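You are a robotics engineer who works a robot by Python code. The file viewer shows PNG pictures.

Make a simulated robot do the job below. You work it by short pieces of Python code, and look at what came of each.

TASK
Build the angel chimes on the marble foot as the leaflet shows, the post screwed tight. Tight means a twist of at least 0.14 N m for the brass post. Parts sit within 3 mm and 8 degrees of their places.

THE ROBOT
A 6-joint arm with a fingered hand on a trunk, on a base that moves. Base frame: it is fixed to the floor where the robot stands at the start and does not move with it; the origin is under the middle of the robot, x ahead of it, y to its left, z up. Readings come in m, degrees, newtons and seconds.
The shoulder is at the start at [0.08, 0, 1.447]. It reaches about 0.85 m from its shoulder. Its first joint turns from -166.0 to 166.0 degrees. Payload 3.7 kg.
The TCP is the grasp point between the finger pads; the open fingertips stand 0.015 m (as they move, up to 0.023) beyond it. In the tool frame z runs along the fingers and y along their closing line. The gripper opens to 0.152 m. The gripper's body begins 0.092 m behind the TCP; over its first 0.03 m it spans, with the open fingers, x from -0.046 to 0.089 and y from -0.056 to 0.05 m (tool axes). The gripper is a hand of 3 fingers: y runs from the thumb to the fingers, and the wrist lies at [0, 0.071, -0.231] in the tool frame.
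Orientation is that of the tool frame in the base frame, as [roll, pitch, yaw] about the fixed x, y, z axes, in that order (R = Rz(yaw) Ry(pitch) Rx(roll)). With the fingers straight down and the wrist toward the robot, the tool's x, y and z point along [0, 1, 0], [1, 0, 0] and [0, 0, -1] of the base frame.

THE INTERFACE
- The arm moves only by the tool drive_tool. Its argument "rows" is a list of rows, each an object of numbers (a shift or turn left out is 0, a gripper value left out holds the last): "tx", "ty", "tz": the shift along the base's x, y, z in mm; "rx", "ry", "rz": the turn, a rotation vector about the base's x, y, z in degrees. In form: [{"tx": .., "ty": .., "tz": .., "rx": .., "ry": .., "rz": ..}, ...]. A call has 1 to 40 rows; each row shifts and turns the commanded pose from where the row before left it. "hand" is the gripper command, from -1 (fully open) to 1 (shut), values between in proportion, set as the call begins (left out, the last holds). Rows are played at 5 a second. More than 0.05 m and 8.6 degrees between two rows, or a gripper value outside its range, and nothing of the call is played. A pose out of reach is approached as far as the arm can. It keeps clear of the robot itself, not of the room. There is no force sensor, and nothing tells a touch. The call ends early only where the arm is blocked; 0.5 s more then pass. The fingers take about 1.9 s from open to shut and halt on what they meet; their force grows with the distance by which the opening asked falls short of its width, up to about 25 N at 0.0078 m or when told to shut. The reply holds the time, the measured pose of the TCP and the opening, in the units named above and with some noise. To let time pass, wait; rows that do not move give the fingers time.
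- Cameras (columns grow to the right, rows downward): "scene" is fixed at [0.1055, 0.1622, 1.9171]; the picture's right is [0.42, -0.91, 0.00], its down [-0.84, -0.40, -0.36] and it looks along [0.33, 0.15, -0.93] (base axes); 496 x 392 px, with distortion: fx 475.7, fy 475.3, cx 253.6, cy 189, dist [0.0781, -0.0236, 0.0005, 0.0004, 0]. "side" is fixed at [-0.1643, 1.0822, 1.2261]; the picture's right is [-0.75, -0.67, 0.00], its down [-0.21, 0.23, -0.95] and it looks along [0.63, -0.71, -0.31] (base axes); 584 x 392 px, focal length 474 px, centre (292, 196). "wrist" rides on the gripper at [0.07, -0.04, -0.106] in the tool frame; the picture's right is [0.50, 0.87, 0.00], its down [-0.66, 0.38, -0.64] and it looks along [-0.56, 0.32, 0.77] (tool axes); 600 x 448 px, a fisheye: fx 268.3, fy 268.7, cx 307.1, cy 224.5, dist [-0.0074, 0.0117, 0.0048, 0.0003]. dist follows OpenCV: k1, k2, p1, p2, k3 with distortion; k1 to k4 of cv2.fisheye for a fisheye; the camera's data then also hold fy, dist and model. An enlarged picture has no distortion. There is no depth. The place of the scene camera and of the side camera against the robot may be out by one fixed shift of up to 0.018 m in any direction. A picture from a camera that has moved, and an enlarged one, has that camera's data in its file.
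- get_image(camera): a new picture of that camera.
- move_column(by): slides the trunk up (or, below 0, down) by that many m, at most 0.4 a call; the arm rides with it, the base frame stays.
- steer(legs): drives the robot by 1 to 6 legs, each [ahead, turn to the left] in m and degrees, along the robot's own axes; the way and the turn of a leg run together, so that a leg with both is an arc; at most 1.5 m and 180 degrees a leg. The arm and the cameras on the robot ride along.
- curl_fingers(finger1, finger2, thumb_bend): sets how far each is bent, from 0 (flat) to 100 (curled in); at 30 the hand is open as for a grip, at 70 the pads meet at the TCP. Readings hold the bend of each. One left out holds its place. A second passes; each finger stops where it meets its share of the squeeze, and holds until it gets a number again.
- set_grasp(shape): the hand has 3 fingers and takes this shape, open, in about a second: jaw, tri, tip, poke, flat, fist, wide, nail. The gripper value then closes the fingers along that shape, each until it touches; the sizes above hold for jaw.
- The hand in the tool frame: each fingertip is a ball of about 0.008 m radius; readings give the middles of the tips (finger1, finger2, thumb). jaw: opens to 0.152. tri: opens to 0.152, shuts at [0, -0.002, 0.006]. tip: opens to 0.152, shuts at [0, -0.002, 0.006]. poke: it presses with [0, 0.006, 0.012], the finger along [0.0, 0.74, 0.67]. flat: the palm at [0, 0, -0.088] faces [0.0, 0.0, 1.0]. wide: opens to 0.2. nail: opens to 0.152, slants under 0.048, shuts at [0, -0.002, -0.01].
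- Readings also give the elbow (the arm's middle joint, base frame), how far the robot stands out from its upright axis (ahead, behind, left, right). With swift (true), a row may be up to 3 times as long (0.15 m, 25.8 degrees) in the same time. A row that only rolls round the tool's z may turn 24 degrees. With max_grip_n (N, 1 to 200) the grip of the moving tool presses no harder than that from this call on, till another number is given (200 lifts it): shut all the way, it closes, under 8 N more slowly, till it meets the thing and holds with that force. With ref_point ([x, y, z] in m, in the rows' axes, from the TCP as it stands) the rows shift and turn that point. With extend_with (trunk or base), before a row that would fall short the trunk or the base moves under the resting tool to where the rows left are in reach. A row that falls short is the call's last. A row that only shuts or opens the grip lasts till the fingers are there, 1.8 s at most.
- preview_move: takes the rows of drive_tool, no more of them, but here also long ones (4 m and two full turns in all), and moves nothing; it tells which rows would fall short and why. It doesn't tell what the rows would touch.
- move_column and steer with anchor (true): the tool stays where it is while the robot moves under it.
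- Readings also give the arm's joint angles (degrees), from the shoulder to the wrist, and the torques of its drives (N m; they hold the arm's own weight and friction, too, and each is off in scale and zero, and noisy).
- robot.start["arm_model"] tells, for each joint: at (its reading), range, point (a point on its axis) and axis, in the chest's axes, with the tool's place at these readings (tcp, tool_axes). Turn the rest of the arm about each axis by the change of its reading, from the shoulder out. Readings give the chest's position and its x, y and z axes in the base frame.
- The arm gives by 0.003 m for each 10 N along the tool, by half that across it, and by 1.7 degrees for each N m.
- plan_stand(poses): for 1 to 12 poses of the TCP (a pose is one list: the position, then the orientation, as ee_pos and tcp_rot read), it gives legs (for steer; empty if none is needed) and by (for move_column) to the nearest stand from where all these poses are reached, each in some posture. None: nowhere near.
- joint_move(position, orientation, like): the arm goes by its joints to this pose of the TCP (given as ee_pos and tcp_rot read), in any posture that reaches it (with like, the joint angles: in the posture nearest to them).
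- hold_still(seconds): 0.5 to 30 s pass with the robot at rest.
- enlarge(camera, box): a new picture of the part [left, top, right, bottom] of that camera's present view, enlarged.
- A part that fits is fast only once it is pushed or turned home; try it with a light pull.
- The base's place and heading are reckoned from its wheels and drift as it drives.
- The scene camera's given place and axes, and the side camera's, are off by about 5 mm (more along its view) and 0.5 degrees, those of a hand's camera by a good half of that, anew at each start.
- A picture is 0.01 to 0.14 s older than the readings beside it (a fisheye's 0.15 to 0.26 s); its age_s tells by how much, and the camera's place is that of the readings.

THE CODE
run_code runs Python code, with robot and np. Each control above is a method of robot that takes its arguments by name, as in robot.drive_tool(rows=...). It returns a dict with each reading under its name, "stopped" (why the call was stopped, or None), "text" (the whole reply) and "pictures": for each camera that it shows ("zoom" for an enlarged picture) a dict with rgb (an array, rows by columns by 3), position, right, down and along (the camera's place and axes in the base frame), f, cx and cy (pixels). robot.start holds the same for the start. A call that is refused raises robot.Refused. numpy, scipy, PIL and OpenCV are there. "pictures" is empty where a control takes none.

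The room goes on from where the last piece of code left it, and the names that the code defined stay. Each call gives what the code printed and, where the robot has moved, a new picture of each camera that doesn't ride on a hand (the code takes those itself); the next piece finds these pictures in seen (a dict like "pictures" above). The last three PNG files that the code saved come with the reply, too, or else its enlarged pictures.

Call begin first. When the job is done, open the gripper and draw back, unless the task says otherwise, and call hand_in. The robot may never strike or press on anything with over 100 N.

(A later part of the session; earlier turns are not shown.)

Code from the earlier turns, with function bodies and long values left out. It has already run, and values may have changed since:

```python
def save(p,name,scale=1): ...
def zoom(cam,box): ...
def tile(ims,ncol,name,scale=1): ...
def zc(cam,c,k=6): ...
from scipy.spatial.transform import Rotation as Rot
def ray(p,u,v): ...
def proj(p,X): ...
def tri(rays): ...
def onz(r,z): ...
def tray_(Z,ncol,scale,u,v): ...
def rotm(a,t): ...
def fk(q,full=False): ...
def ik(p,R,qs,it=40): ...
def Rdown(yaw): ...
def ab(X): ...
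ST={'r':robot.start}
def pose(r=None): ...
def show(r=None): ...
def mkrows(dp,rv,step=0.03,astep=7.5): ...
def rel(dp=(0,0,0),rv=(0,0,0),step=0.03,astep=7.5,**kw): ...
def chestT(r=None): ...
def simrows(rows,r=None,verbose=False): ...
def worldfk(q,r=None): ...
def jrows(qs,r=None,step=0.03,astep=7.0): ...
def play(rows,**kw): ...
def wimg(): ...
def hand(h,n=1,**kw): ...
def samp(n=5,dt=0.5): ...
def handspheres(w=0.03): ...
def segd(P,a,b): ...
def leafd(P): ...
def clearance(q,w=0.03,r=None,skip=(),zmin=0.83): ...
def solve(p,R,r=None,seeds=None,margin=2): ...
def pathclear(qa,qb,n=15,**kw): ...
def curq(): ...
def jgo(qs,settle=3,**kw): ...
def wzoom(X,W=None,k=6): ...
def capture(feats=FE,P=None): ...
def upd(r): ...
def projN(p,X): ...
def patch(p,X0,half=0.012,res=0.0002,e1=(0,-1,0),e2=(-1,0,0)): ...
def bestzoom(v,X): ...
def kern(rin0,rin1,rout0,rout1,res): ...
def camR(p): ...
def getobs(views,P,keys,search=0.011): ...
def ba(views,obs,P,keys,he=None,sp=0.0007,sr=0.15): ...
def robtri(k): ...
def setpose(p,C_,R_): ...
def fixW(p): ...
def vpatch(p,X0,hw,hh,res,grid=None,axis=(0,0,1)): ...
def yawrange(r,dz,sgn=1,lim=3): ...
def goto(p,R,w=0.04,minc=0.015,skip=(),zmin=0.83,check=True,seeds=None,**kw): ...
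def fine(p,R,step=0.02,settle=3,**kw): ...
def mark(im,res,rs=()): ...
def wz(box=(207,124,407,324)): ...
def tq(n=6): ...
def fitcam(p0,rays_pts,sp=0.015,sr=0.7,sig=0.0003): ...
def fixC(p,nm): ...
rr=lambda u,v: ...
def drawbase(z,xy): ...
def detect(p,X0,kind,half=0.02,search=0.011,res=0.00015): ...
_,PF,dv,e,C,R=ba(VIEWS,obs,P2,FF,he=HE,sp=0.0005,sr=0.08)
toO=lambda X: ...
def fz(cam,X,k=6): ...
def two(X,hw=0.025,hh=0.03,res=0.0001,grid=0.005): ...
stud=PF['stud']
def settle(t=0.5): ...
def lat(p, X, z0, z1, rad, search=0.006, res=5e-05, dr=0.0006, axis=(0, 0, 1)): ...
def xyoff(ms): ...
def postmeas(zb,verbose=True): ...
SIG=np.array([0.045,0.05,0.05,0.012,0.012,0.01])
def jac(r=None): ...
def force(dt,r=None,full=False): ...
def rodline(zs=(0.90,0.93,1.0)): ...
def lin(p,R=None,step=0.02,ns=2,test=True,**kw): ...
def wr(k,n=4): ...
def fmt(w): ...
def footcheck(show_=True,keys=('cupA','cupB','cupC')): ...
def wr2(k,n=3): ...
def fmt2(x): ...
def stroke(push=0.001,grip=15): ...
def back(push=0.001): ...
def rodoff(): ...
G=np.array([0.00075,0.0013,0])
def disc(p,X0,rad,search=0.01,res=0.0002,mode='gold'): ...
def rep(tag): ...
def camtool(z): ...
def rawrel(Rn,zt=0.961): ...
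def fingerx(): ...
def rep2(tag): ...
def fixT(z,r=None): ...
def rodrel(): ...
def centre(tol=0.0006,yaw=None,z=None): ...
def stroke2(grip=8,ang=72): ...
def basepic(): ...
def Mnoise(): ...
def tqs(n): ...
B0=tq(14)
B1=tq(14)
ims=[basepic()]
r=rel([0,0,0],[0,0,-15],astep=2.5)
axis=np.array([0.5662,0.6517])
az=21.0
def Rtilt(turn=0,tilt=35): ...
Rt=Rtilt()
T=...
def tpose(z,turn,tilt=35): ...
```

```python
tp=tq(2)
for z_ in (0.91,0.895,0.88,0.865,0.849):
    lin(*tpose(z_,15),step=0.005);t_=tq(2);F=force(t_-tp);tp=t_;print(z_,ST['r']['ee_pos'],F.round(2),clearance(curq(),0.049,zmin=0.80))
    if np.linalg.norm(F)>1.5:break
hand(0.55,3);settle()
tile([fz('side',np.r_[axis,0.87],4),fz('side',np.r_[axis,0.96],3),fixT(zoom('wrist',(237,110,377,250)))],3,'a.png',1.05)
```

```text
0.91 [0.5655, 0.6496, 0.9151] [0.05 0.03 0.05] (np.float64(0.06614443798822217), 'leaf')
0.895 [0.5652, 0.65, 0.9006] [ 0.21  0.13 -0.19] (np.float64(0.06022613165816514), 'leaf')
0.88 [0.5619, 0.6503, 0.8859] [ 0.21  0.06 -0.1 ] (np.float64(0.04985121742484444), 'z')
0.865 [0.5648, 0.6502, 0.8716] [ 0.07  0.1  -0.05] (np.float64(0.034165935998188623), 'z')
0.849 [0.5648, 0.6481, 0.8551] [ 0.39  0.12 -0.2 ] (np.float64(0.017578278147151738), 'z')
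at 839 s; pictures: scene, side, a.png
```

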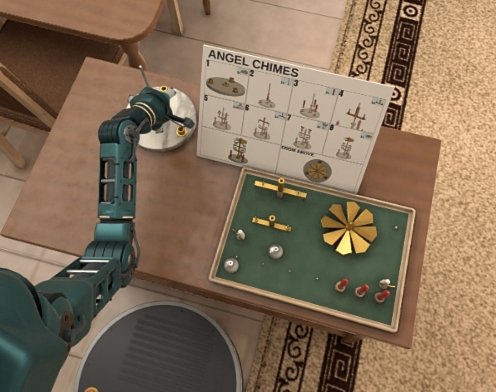

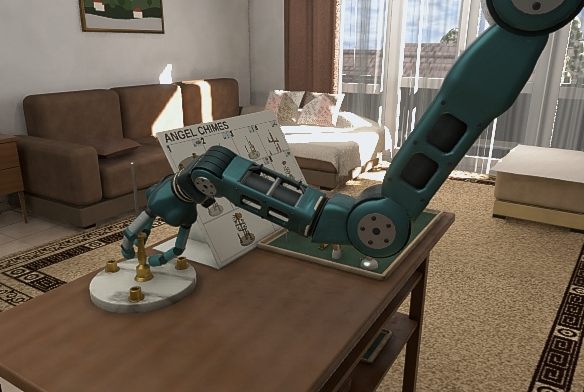

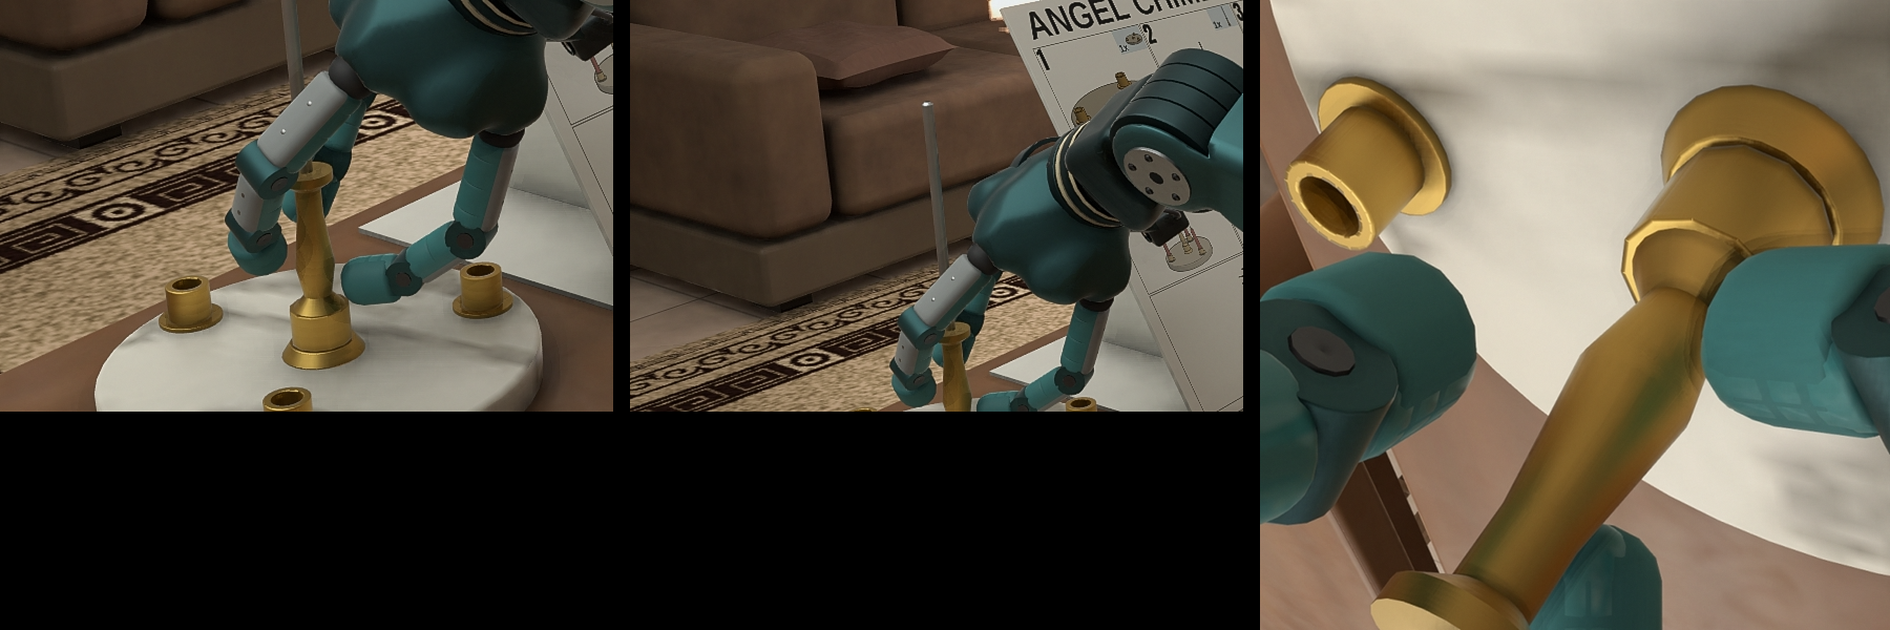

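```python
u_az=np.array([np.cos(np.radians(az+15)),np.sin(np.radians(az+15)),0])
p_,R_=tpose(0.849,15);p_=p_-0.0025*u_az
lin(p_,R_);show()
ref=np.r_[axis,0.849]-p_
def twist(deg,astep=2.5,**kw):
    global ref
    rows=mkrows([0,0,0],[0,0,deg],astep=astep)
    r=upd(robot.drive_tool(rows=rows,ref_point=ref.tolist(),**kw));ref=Rot.from_euler('z',deg,degrees=True).apply(ref);return r
TB=[]
for k in range(4):
    if k:twist(-10,5);settle(0.8)
    TB.append(tq(12))
twist(30,6);settle(0.8);lin(p_,R_)
TB=np.array(TB);TBf=np.polyfit([0,10,20,30],TB,2)
def tb(a): return np.array([np.polyval(TBf[:,j],a) for j in range(7)])
print(fmt(force(tq(6)-tb(0),full=True)))
hand(1,10,max_grip_n=6);settle();print(ST['r']['gripper_width'],ST['r']['fingertips']);t_=tq(6)-tb(0);print(force(t_),fmt(force(t_,full=True)))
tile([fz('side',np.r_[axis,0.84],6),fixT(zoom('wrist',(237,110,377,250)))],2,'a.png',1.05)
```

```text
t 840.1 p [0.5628, 0.6482, 0.854] rot [-160.8, 29.8, -109.3] w 0.0333 q [-14.4, 21.0, 0.0, 88.0, -30.2, -52.1, -114.0] chest [-0.061, 0.426, 1.2776] base [-0.064, 0.4247, 9.0]
F [-0.05 -0.02  0.21]  M [-0.021  0.031 -0.019]
0.0122 [[0.0124, 0.0083, 0.007], [-0.0127, 0.007, 0.0058], [0.0005, -0.0139, 0.0064]]
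[-3.0176 -2.1441  0.0898] F [-1.34 -0.88 -0.21]  M [-0.232  0.261 -0.138]
at 882 s; pictures: scene, side, a.png
```

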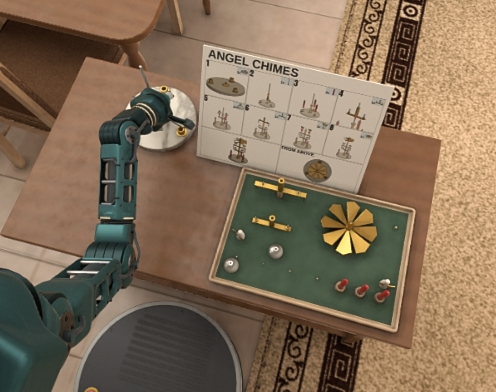

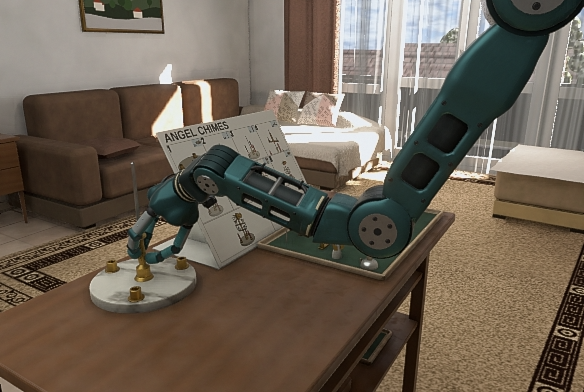

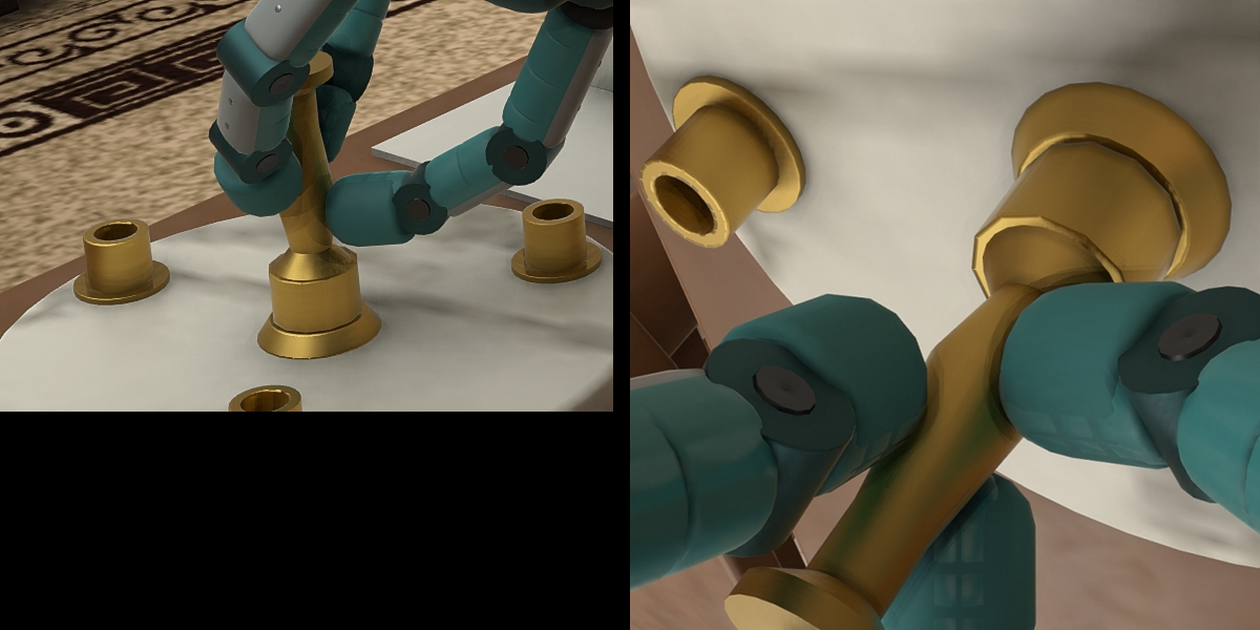

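```python
def W6(a,n=6): return force(tq(n)-tb(a),full=True)
rel([-0.0008,-0.0006,0]);settle();print(fmt(W6(0)))
hand(1,5,max_grip_n=12);settle();print('grip12',ST['r']['gripper_width'],fmt(W6(0)))
def sidefoot():
    z=fz('side',stud+[0,0,-0.005]);out=[]
    for k in ('cupA','cupB','cupC'):
        out.append(round(lat(z,PF[k],0.806,0.813,0.009,search=0.005,dr=0.0003)[0]*1000,2))
    X=np.r_[axis,0.8135];return out,vpatch(z,X,0.019,0.016,0.00008,0.005)[0]
o,im=sidefoot();ims=[im];print(o)
ang=0
for i in range(3):
    r=twist(-4,astep=2);ang+=4;w1=force(np.array(r['joint torques'])-tb(ang),full=True);w=W6(ang);o,im=sidefoot();ims.append(im)
    print(ang,'first',fmt(w1),'| rest',fmt(w),o)
    if np.linalg.norm(w[:2])>5:break
tile(ims,4,'a.png')
```

```text
F [-0.71 -0.28  0.09]  M [-0.145  0.1   -0.107]
grip12 0.0125 F [-1.04 -0.57 -0.07]  M [-0.157  0.173 -0.075]
[np.float64(1.5), np.float64(0.35), np.float64(1.65)]
4 first F [-1.88 -1.93 -0.1 ]  M [0.096 0.098 0.32 ] | rest F [-0.19 -0.12 -0.24]  M [-0.181  0.168 -0.068] [np.float64(1.5), np.float64(0.3), np.float64(1.65)]
8 first F [-0.5  -1.11  0.57]  M [0.067 0.243 0.256] | rest F [-0.37 -0.07  0.19]  M [-0.152  0.163 -0.003] [np.float64(1.5), np.float64(0.35), np.float64(1.65)]
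12 first F [-2.54 -0.94  0.65]  M [-0.05  -0.102  0.032] | rest F [-0.79  0.1   0.27]  M [-0.116  0.289  0.065] [np.float64(1.45), np.float64(0.3), np.float64(1.6)]
at 903 s; pictures: scene, side, a.png
```

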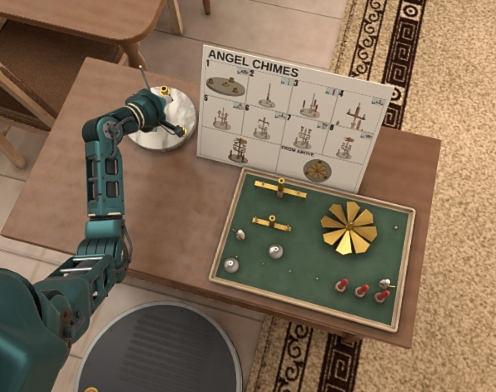

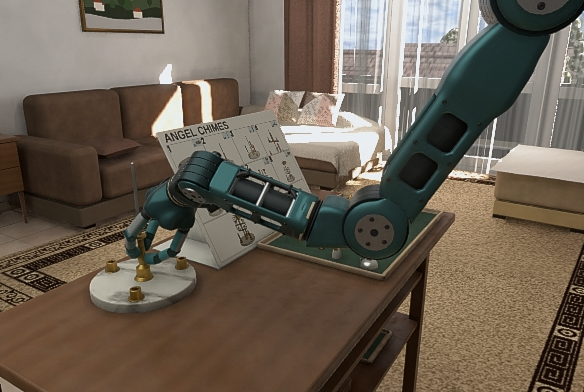

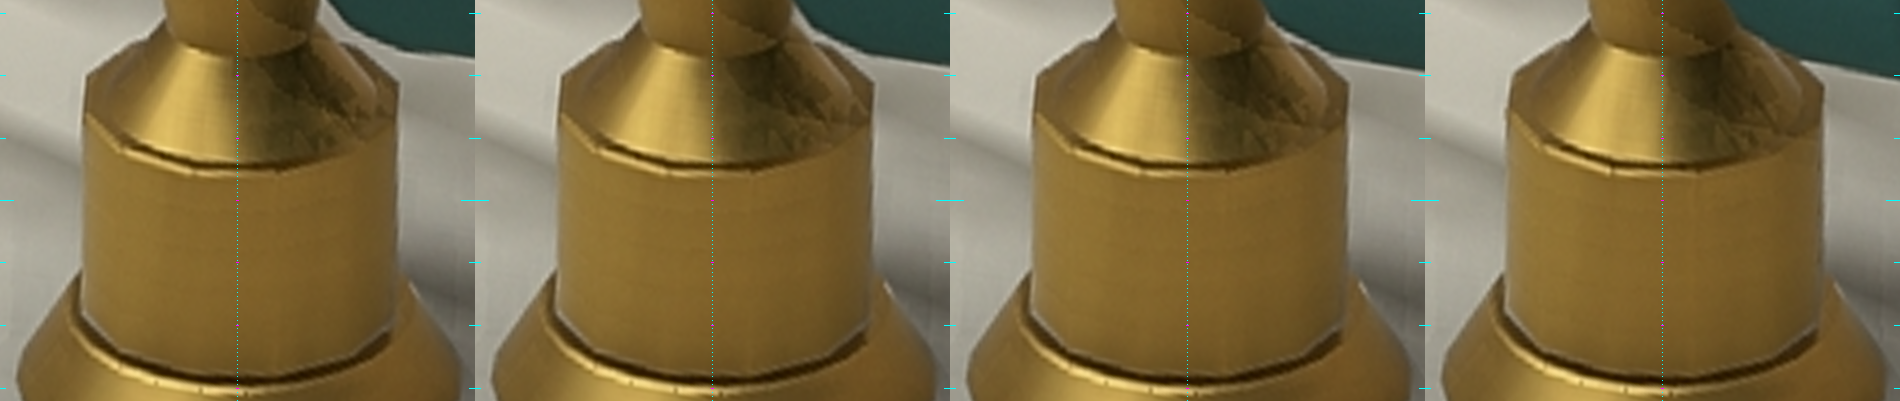

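```python
ims=[]
for i in range(4):
    r=twist(-4,astep=2);ang+=4;w1=force(np.array(r['joint torques'])-tb(ang),full=True);w=W6(ang,8);o,im=sidefoot();ims.append(im)
    print(ang,ST['r']['gripper_width'],'first',fmt(w1),'| rest',fmt(w),o)
    if np.linalg.norm(w[:2])>5 or w[5]>0.24:break
tile(ims,4,'a.png')
```

```text
16 0.0132 first F [-3.06 -1.79  0.43]  M [-0.128  0.032  0.082] | rest F [-2.17 -1.28  0.54]  M [-0.257  0.29  -0.039] [np.float64(1.45), np.float64(0.3), np.float64(1.6)]
20 0.0122 first F [-3.27 -2.56  0.23]  M [-0.004  0.186  0.243] | rest F [-2.   -1.45 -0.41]  M [-0.243  0.299 -0.05 ] [np.float64(1.45), np.float64(0.25), np.float64(1.6)]
24 0.0129 first F [-3.78 -1.65  0.67]  M [-0.103  0.022  0.103] | rest F [-1.83 -0.89  0.03]  M [-0.21   0.305 -0.04 ] [np.float64(1.4), np.float64(0.2), np.float64(1.6)]
28 0.0135 first F [-4.26 -1.95  0.9 ]  M [0.208 0.108 0.441] | rest F [-2.48 -0.54  0.34]  M [-0.009  0.352  0.113] [np.float64(1.4), np.float64(0.2), np.float64(1.55)]
at 923 s; pictures: scene, side, a.png
```

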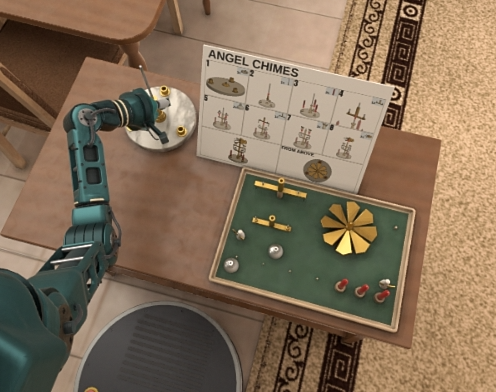

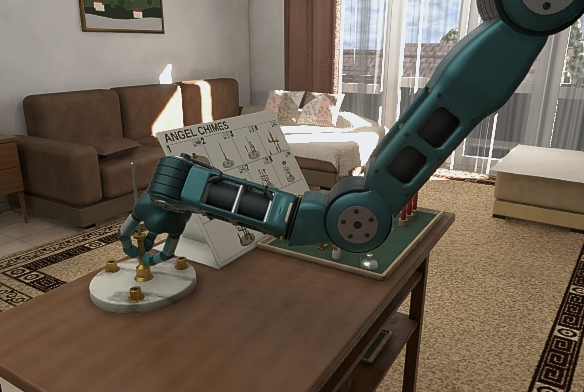

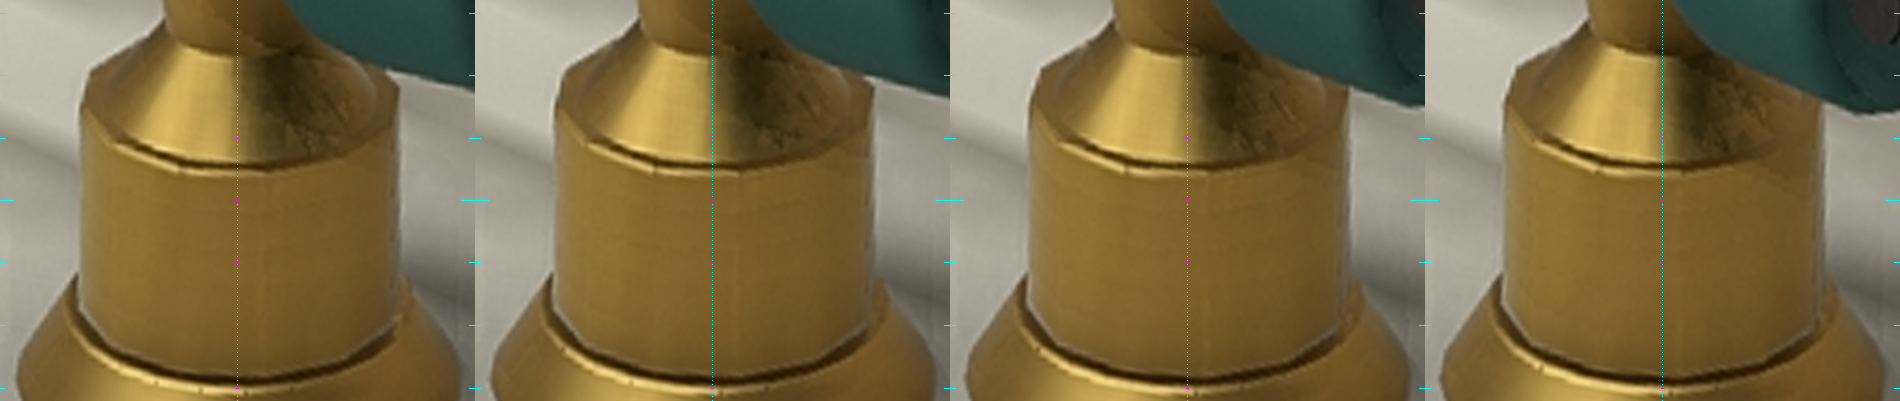

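```python
def regrip(grip,turn=15,dback=0.0035,z=0.849):
    global ref,ang
    hand(0.55,3);settle()
    p_,R_=tpose(z,turn);p_=p_-dback*u_az
    lin(p_,R_);lin(p_,R_);ref=np.r_[axis,z]-p_;ang=15-turn
    hand(1,10,max_grip_n=6);settle()
    for it in range(3):
        w=W6(ang,4)
        if np.linalg.norm(w[:2])<1.2:break
        d=np.clip(w[:2]/2000,-0.001,0.001);rel([d[0],d[1],0]);settle()
    hand(1,5,max_grip_n=grip);settle();print('gripped',ST['r']['gripper_width'],fmt(W6(ang,4)))
regrip(200)
o,im=sidefoot();ims=[im];print(o);o0=np.array(o)
for i in range(7):
    r=twist(-4,astep=2);ang+=4;w=W6(ang,6);o,im=sidefoot();ims.append(im)
    print(ang,ST['r']['gripper_width'],'rest',fmt(w),np.array(o))
    if np.linalg.norm(w[:2])>6 or np.abs(np.array(o)-o0).max()>1.0:break
    if np.linalg.norm(w[:2])>2.5:
        d=np.clip(w[:2]/3000,-0.001,0.001);rel([d[0],d[1],0]);settle()
tile(ims,4,'a.png')
```

```text
gripped 0.0135 F [-0.13 -0.74 -0.96]  M [-0.438  0.175 -0.317]
[np.float64(1.35), np.float64(0.15), np.float64(1.55)]
4 0.013 rest F [-0.83 -2.42 -1.22]  M [-0.751  0.095 -0.452] [1.3  0.1  1.55]
8 0.0129 rest F [-0.42 -1.25 -1.37]  M [-0.546  0.293 -0.158] [1.3  0.05 1.5 ]
12 0.013 rest F [ 0.31 -2.13 -1.29]  M [-0.701  0.16  -0.28 ] [1.25 0.   1.45]
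16 0.0131 rest F [ 0.26 -2.23 -0.69]  M [-0.722  0.078 -0.285] [ 1.25 -0.05  1.45]
20 0.0133 rest F [ 0.13 -1.98 -0.24]  M [-0.587  0.061 -0.131] [ 1.25 -0.1   1.4 ]
24 0.0134 rest F [ 0.95 -0.95  0.59]  M [-0.411 -0.023  0.011] [ 1.25 -0.1   1.4 ]
28 0.0138 rest F [ 0.32 -0.75  0.44]  M [-0.377  0.096 -0.012] [ 1.25 -0.15  1.4 ]
at 968 s; pictures: scene, side, a.png
```

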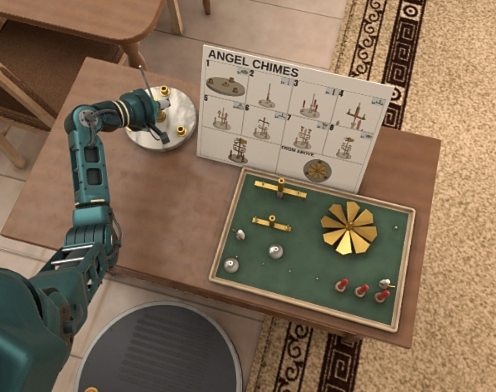

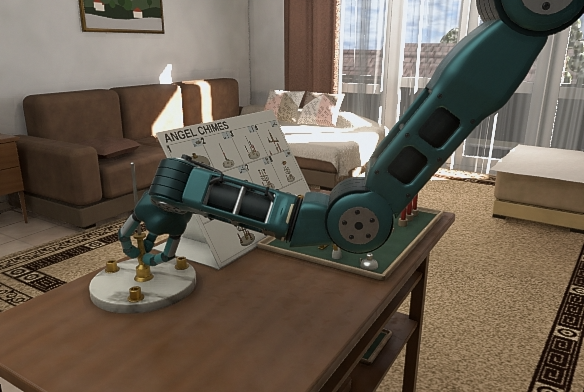

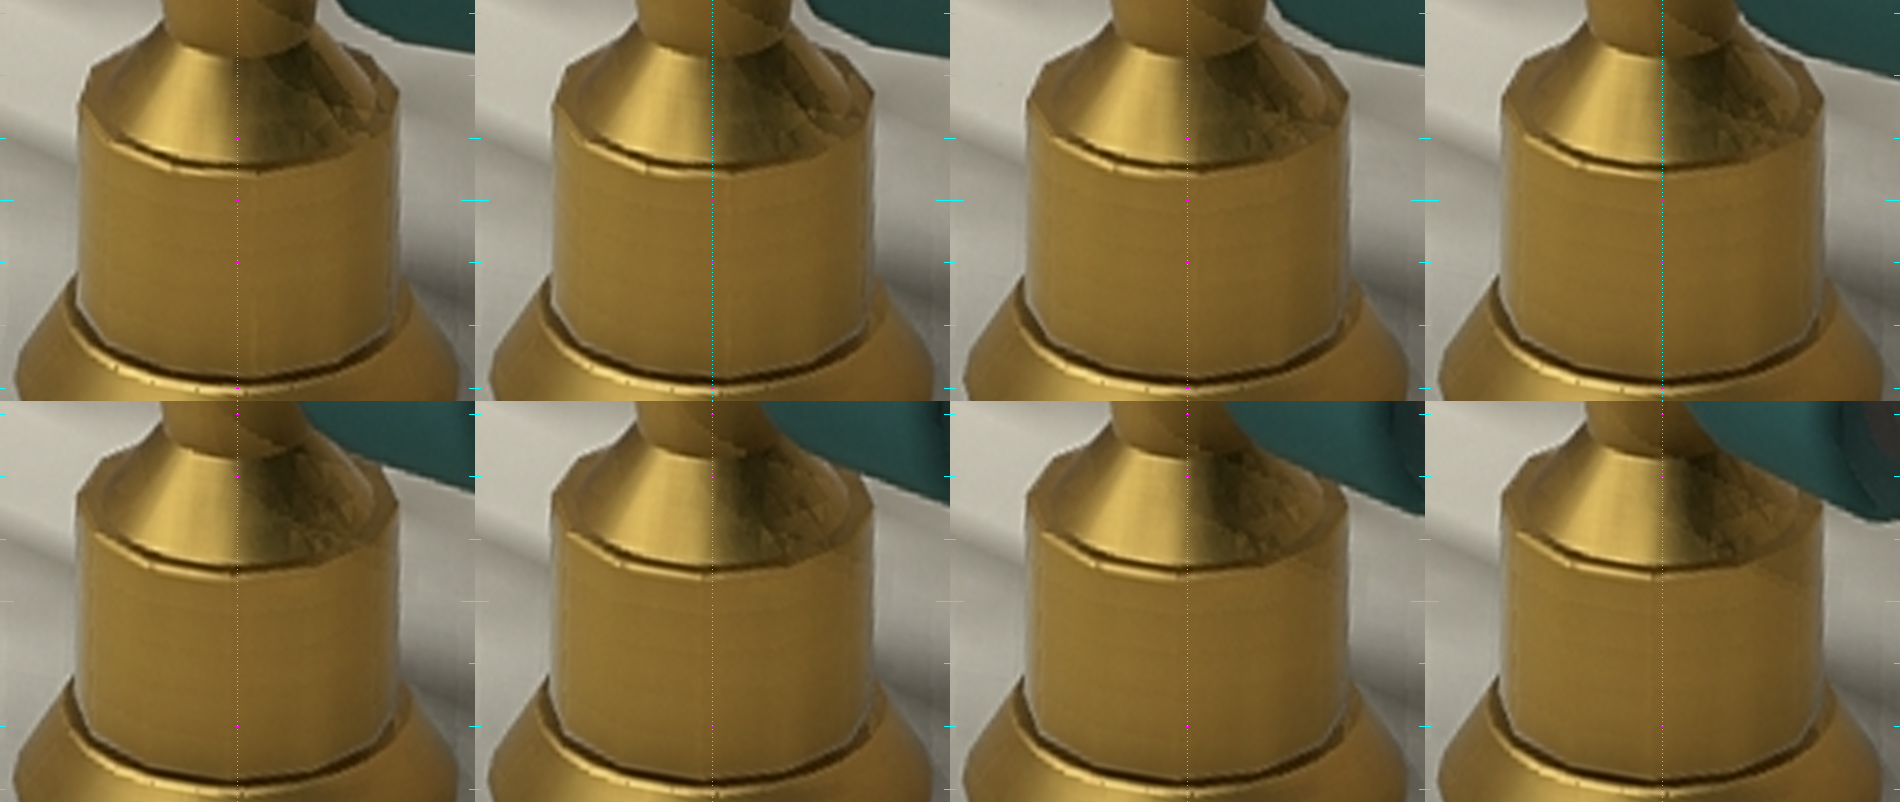

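```python
regrip(200)
o,im=sidefoot();ims=[im];print(np.array(o));print(ST['r']['fingertips'])
r=twist(-28,astep=4);ang+=28;print('first',fmt(force(np.array(r['joint torques'])-tb(ang),full=True)),r['fingertips'])
w=W6(ang,6);o,im=sidefoot();ims.append(im);print(fmt(w),np.array(o),ST['r']['fingertips'])
hand(0.55,3);settle();o,im=sidefoot();ims.append(im);print(np.array(o),fmt(W6(ang,6)))
tile(ims,4,'a.png')
```

```text
gripped 0.0128 F [-1.4  -0.36 -0.73]  M [-0.238  0.567 -0.019]
[ 1.25 -0.15  1.4 ]
[[0.0119, 0.0072, 0.0069], [-0.0116, 0.0058, 0.0056], [-0.0008, -0.0141, 0.0049]]
first F [-3.86 -1.45  0.79]  M [0.062 0.119 0.331] [[0.0094, 0.0047, 0.0051], [-0.0116, 0.0058, 0.0056], [-0.0001, -0.014, 0.0059]]
F [-2.23 -0.41  0.51]  M [-0.101  0.419  0.13 ] [ 1.25 -0.2   1.35] [[0.0094, 0.0047, 0.0051], [-0.0116, 0.0058, 0.0056], [-0.0001, -0.0138, 0.0051]]
[ 1.25 -0.2   1.4 ] F [0.22 0.14 0.14]  M [-0.017  0.068 -0.048]
at 993 s; pictures: scene, side, a.png
```

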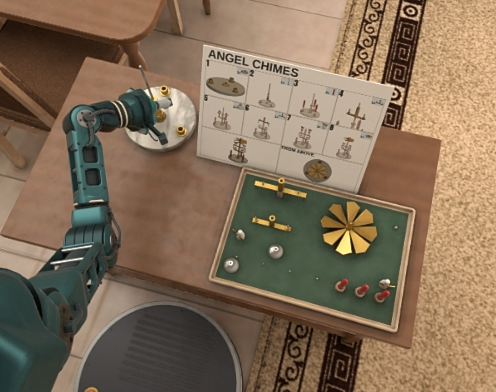

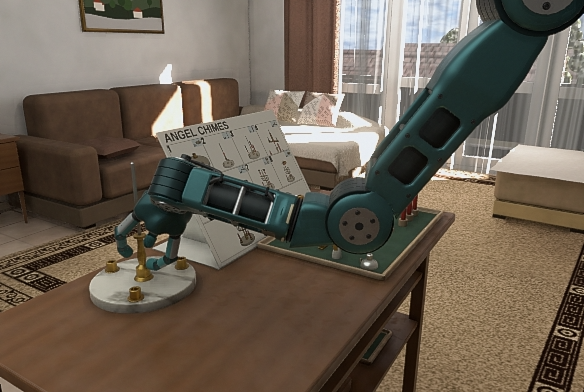

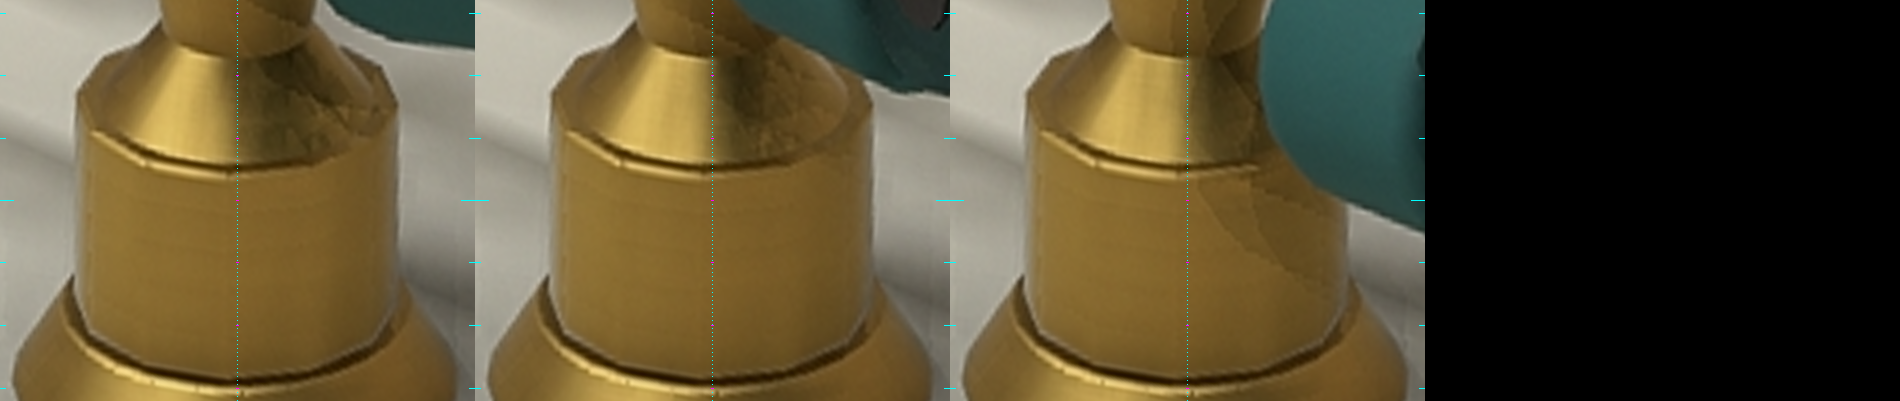

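```python
regrip(200,turn=5,z=0.853)
for i in range(9):
    r=rel([0,0,-0.001]);w1=force(np.array(r['joint torques'])-tb(ang),full=True);w=W6(ang,2)
    print(i,ST['r']['ee_pos'],'first Fz %.1f'%w1[2],fmt(w))
    if w[2]>24 or np.linalg.norm(w[:2])>7:break
    if np.linalg.norm(w[:2])>2.5:
        d=np.clip(w[:2]/3000,-0.001,0.001);rel([d[0],d[1],0])
rel([0,0,0.0006*(i+1)]);settle();print(fmt(W6(ang,2)))
hand(0.35,3);settle();o,im=sidefoot();print(np.array(o));save(im,'a.png')
```

```text
gripped 0.0113 F [-0.7  -0.28 -0.31]  M [-0.123  0.276 -0.038]
0 [0.5623, 0.648, 0.8588] first Fz 1.2 F [-0.22 -0.23  0.16]  M [-0.118  0.216 -0.048]
1 [0.5609, 0.6475, 0.8589] first Fz 0.4 F [-1.54  0.56  1.61]  M [0.218 0.003 0.211]
2 [0.5609, 0.6475, 0.8589] first Fz 1.3 F [-1.62 -0.04  2.38]  M [0.03  0.161 0.073]
3 [0.5609, 0.6475, 0.8588] first Fz 2.8 F [-1.24  0.11  3.03]  M [-0.09   0.122 -0.038]
4 [0.5607, 0.6474, 0.8587] first Fz 4.6 F [-1.24  0.97  4.9 ]  M [ 0.136 -0.058  0.134]
5 [0.5607, 0.6473, 0.8586] first Fz 4.6 F [-1.47  1.8   5.83]  M [0.303 0.018 0.316]
6 [0.5607, 0.6473, 0.8585] first Fz 6.0 F [-1.43  1.07  6.63]  M [ 0.157 -0.277  0.138]
7 [0.5607, 0.6473, 0.8585] first Fz 6.3 F [-2.21  0.81  7.61]  M [ 0.041 -0.222  0.033]
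8 [0.5607, 0.6473, 0.8585] first Fz 8.1 F [-2.58  0.63  7.73]  M [ 0.062 -0.255  0.064]
F [-0.6  -0.65  3.35]  M [-0.261 -0.113 -0.203]
[ 1.2  -0.15  1.4 ]
at 1026 s; pictures: scene, side, a.png
```

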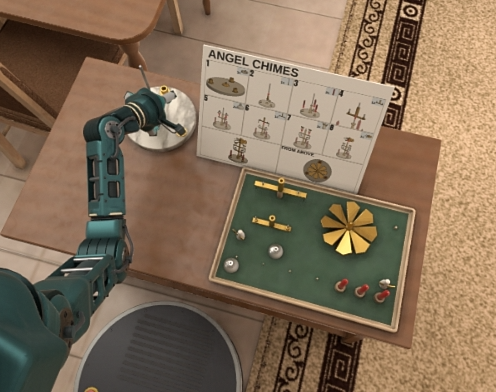

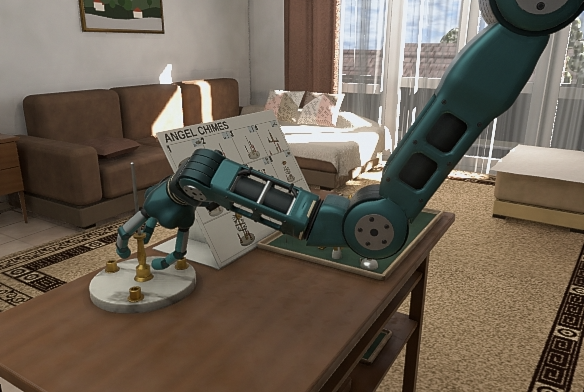

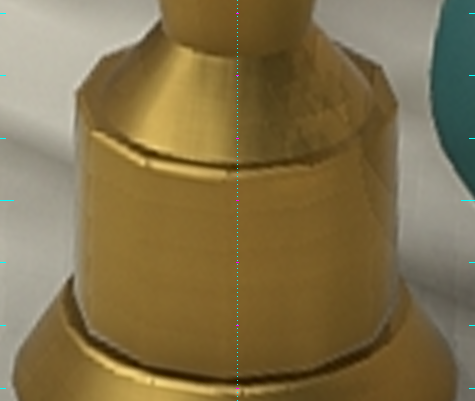

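```python
lin(*tpose(0.853,5));regrip(200,turn=5,z=0.853)
z0=ST['r']['ee_pos'][2];tot=0
for i in range(12):
    r=rel([0,0,-0.003],step=0.0015);tot+=0.003;settle();w=W6(ang,2)
    print(i,ST['r']['ee_pos'],ST['r']['tcp_rot'],ST['r']['gripper_width'],fmt(w))
    if w[2]>23 or np.linalg.norm(w[:2])>8 or z0-ST['r']['ee_pos'][2]>0.004 or r['stopped']:break
    if np.linalg.norm(w[:2])>3:
        d=np.clip(w[:2]/3000,-0.001,0.001);rel([d[0],d[1],0])
pic=fz('side',np.r_[axis,0.84],6)
for it in range(6):
    w=W6(ang,1)
    if abs(w[2])<2.5:break
    rel([0,0,np.clip(w[2]/1300,-0.003,0.012)],step=0.003);settle()
print(fmt(w))
hand(0.35,3);settle();o,im=sidefoot();print(np.array(o));show();tile([pic,im],2,'a.png')
```

```text
gripped 0.0102 F [-2.2  -0.98  0.73]  M [-0.195  0.366 -0.113]
0 [0.5598, 0.646, 0.8577] [-160.9, 29.6, -118.5] 0.01 F [-1.21  0.62  2.36]  M [0.062 0.283 0.134]
1 [0.5605, 0.6468, 0.8577] [-160.6, 29.9, -118.3] 0.0101 F [-0.27  1.25  4.14]  M [-0.008  0.039  0.025]
2 [0.5592, 0.6478, 0.8583] [-160.5, 30.0, -118.2] 0.0107 F [-3.94 -0.32  7.82]  M [-0.013 -0.176  0.021]
3 [0.5596, 0.6467, 0.8569] [-160.2, 30.2, -118.0] 0.0113 F [-1.99 -0.47  8.89]  M [-0.173 -0.503 -0.217]
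4 [0.5594, 0.6462, 0.8558] [-160.3, 30.3, -118.1] 0.0113 F [-3.58 -0.79 10.53]  M [-0.153 -0.706 -0.294]
5 [0.556, 0.6432, 0.8528] [-160.1, 30.5, -118.1] 0.0104 F [-8.1  -2.39 12.43]  M [-0.246 -0.591 -0.418]
F [-6.12 -1.82  2.07]  M [-0.192  0.63  -0.096]
[ 1.05 -0.4   1.65]
t 1067.3 p [0.5591, 0.6454, 0.854] rot [-160.6, 29.7, -118.4] w 0.0486 q [-18.1, 21.2, 0.0, 87.5, -41.4, -59.0, -102.1] chest [-0.0598, 0.4259, 1.2774] base [-0.064, 0.4247, 9.0]
at 1067 s; pictures: scene, side, a.png
```

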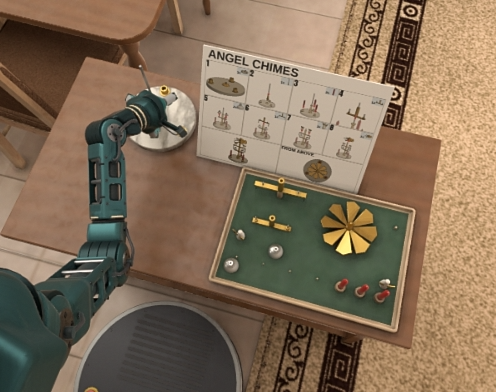

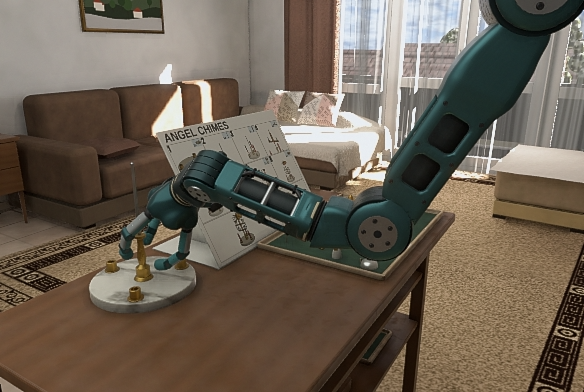

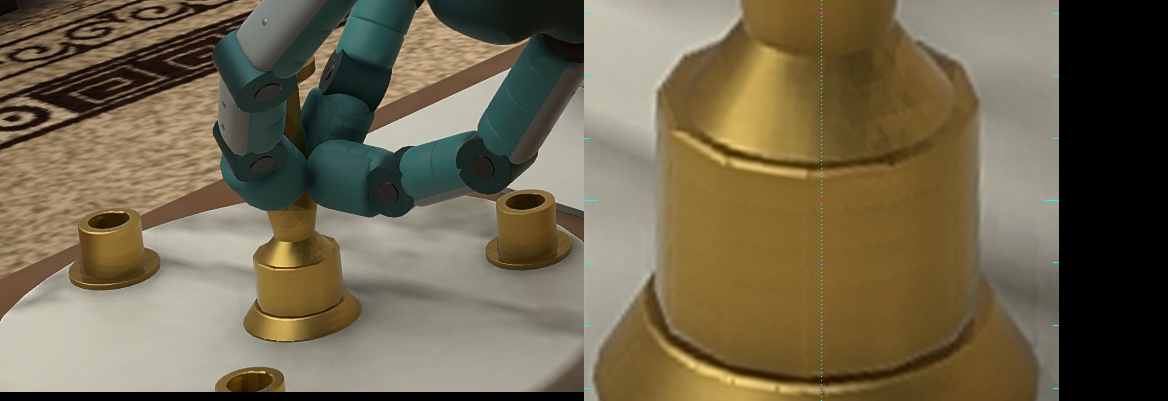

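```python
lin(*tpose(0.86,5));lin(*tpose(0.98,5),step=0.008);lin(*tpose(0.985,15,18));lin(*tpose(0.985,15,0));lin(*tpose(0.985,35,0));show()
footcheck()
ZC=0.8865
def slipt(grip,maxF=30,steps=12,dz=0.004):
    hand(0.65,3);centre(yaw=-90,z=0.992,tol=0.0005);b=tq(4)
    hand(1,10,max_grip_n=grip);settle();z0=ST['r']['ee_pos'][2];print('grip',grip,ST['r']['gripper_width'])
    for i in range(steps):
        r=rel([0,0,-dz],step=0.002);f1=force(np.array(r['joint torques'])-b,full=True);settle();f=force(tq(1)-b,full=True)
        sl=z0-ST['r']['ee_pos'][2];print('  ',i,'slid %.1f'%(sl*1000),'first %.1f'%f1[2],fmt(f),ST['r']['gripper_width'])
        if f[2]>maxF or sl>0.008 or np.linalg.norm(f[:2])>7 or r['stopped']:break
    for it in range(6):
        f=force(tq(1)-b,full=True)
        if abs(f[2])<2.5:break
        rel([0,0,np.clip(f[2]/1300,-0.003,0.012)],step=0.003);settle()
    hand(0.65,3);settle()
slipt(6)
```

```text
t 1078.2 p [0.5684, 0.6519, 0.9916] rot [179.9, -0.5, -94.3] w 0.0489 q [-15.5, 53.1, 0.0, 71.8, -18.4, -89.0, -156.8] chest [-0.0597, 0.426, 1.2774] base [-0.064, 0.4247, 9.0]
{'cupA': [0.01, -0.99], 'cupB': [0.5, 0.63], 'cupC': [-0.91, 0.02]}
grip 6 0.0016
   0 slid 0.6 first 3.2 F [-0.97 -0.13  2.24]  M [ 0.082 -0.129  0.027] 0.0026
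   1 slid 2.6 first 7.3 F [-1.14 -0.19  6.3 ]  M [ 0.01  -0.22  -0.013] 0.0028
   2 slid 4.3 first 9.5 F [-0.43 -0.03  8.42]  M [-0.123 -0.059 -0.053] 0.0018
   3 slid 7.4 first 9.4 F [-1.19 -1.1   8.57]  M [-0.206 -0.145 -0.097] 0.0022
   4 slid 11.7 first 9.1 F [-0.52 -0.97  8.3 ]  M [-0.198 -0.28  -0.091] 0.0022
at 1103 s; pictures: scene, side, 1929_zoom.png, 1932_zoom.png, 1935_zoom.png
```

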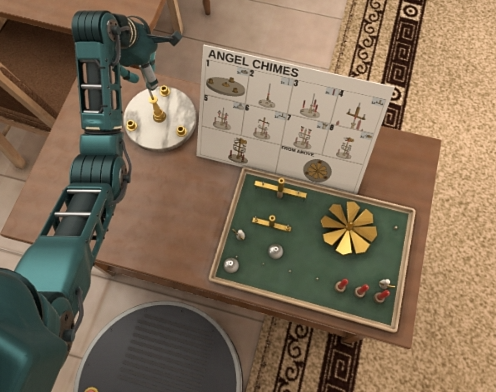

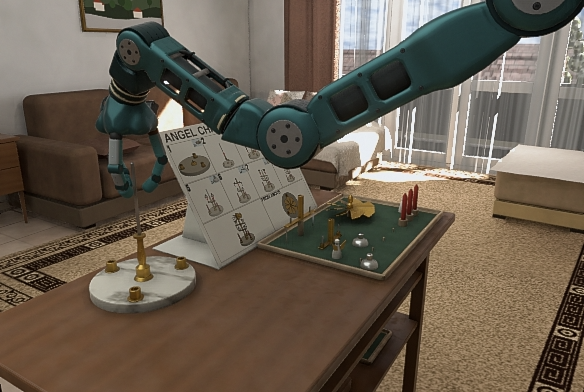

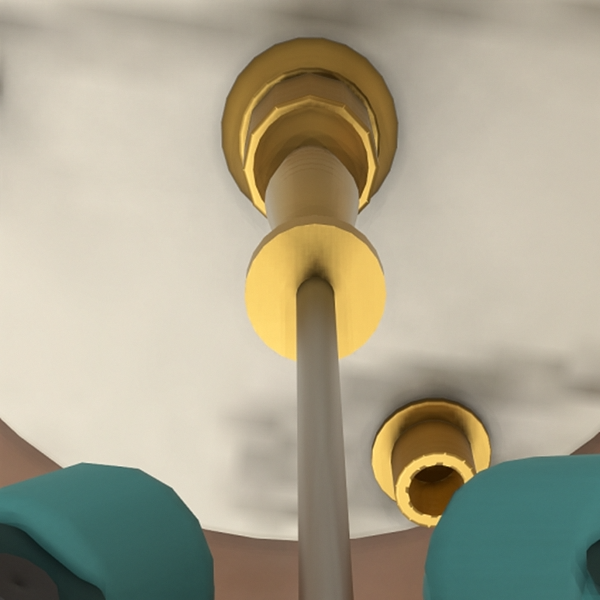

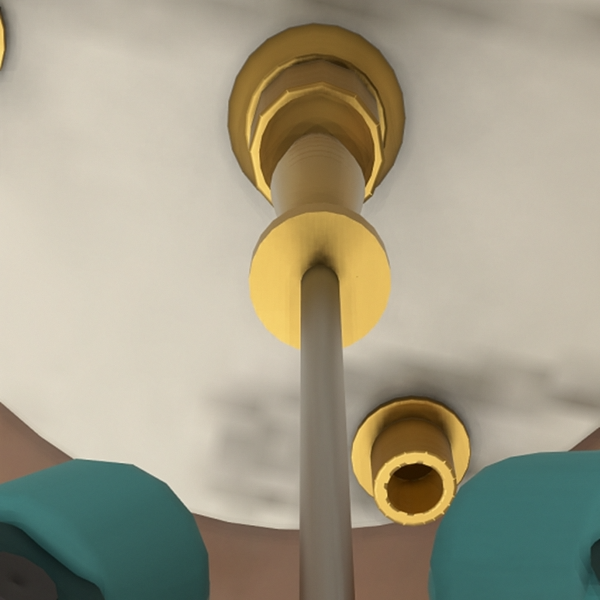

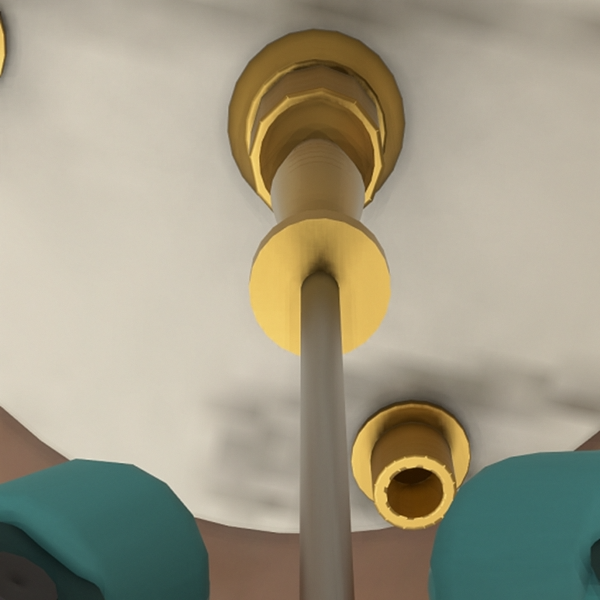

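```python
slipt(12);slipt(200,maxF=25)
footcheck();save(basepic(),'a.png')
```

```text
grip 12 0.0023
   0 slid 1.6 first 3.7 F [-0.73 -0.38  2.93]  M [-0.036 -0.073 -0.007] 0.0035
   1 slid 2.0 first 7.4 F [-0.98 -0.35  7.05]  M [-0.02  -0.274 -0.016] 0.0034
   2 slid 3.6 first 10.4 F [-0.69 -0.17 10.45]  M [-0.197 -0.103 -0.074] 0.0044
   3 slid 6.9 first 12.8 F [-0.53 -0.45 11.75]  M [-0.149 -0.29  -0.056] 0.0042
   4 slid 9.9 first 12.2 F [ 0.99 -0.37 11.52]  M [-0.276 -0.323 -0.132] 0.004
grip 200 0.0019
   0 slid 0.6 first 0.4 F [-1.11 -0.07  1.32]  M [ 0.17  -0.29   0.058] 0.0019
   1 slid 1.0 first 4.2 F [-0.28  0.95  4.82]  M [ 0.133 -0.05   0.064] 0.0022
   2 slid 1.3 first 7.8 F [-0.16 -0.45  7.85]  M [-0.157 -0.325 -0.081] 0.0022
   3 slid 1.8 first 11.5 F [-0.51 -0.04 12.25]  M [-0.108 -0.402 -0.052] 0.002
   4 slid 2.7 first 16.1 F [ 0.24  0.15 15.44]  M [ 0.043 -0.649 -0.016] 0.0035
   5 slid 18.7 first 3.6 F [10.07  1.76  1.78]  M [-0.521 -0.369 -0.245] 0.0
{'cupA': [-0.16, -1.13], 'cupB': [0.38, 0.62], 'cupC': [-1.15, -0.02]}
at 1150 s; pictures: scene, side, a.png
```

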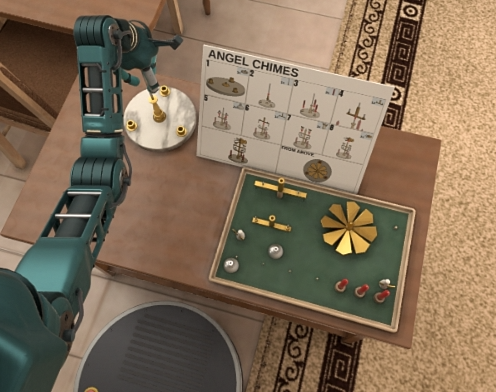

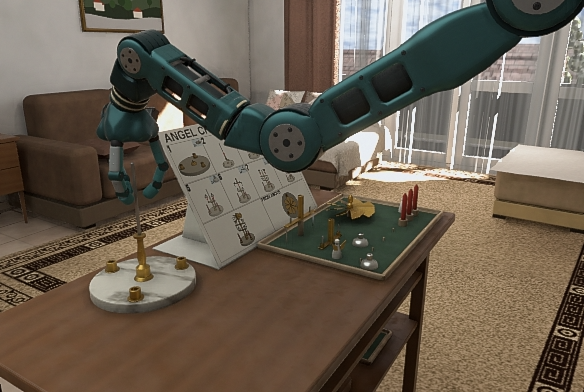

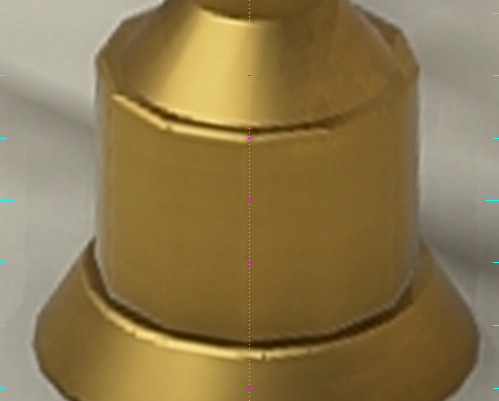

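```python
axis=np.array([0.5665,0.6519])
hand(0.35,3);settle()
lin(*tpose(0.975,35,0));lin(*tpose(0.975,15,0));lin(*tpose(0.975,15,18));lin(*tpose(0.975,15,32))
lin(*tpose(0.92,15,32),step=0.008);tp=tq(2)
for z_ in (0.90,0.88,0.86):
    lin(*tpose(z_,15,32),step=0.005);t_=tq(2);F=force(t_-tp);tp=t_;print(z_,F.round(2))
    assert np.linalg.norm(F)<1.5
ims=[]
for tl in (30,28,26,24,22,20):
    lin(*tpose(0.86,15,tl),step=0.005);t_=tq(3);F=force(t_-tp);tp=t_;print(tl,ST['r']['ee_pos'],F.round(2))
    if tl in(26,22):ims.append(wimg())
    if np.linalg.norm(F)>1.0:break
ims.append(fz('side',np.r_[axis,0.95],4));tile(ims,3,'a.png')
```

```text
0.9 [-0.11 -0.03  0.2 ]
0.88 [ 0.19  0.16 -0.12]
0.86 [ 0.42  0.16 -0.32]
30 [0.5674, 0.6518, 0.8657] [ 0.04  0.06 -0.1 ]
28 [0.5634, 0.6493, 0.8665] [ 0.26  0.08 -0.27]
26 [0.5669, 0.6491, 0.8674] [ 0.2   0.05 -0.3 ]
24 [0.5633, 0.6506, 0.8652] [-0.99 -1.57 -0.05]
at 1182 s; pictures: scene, side, a.png
```

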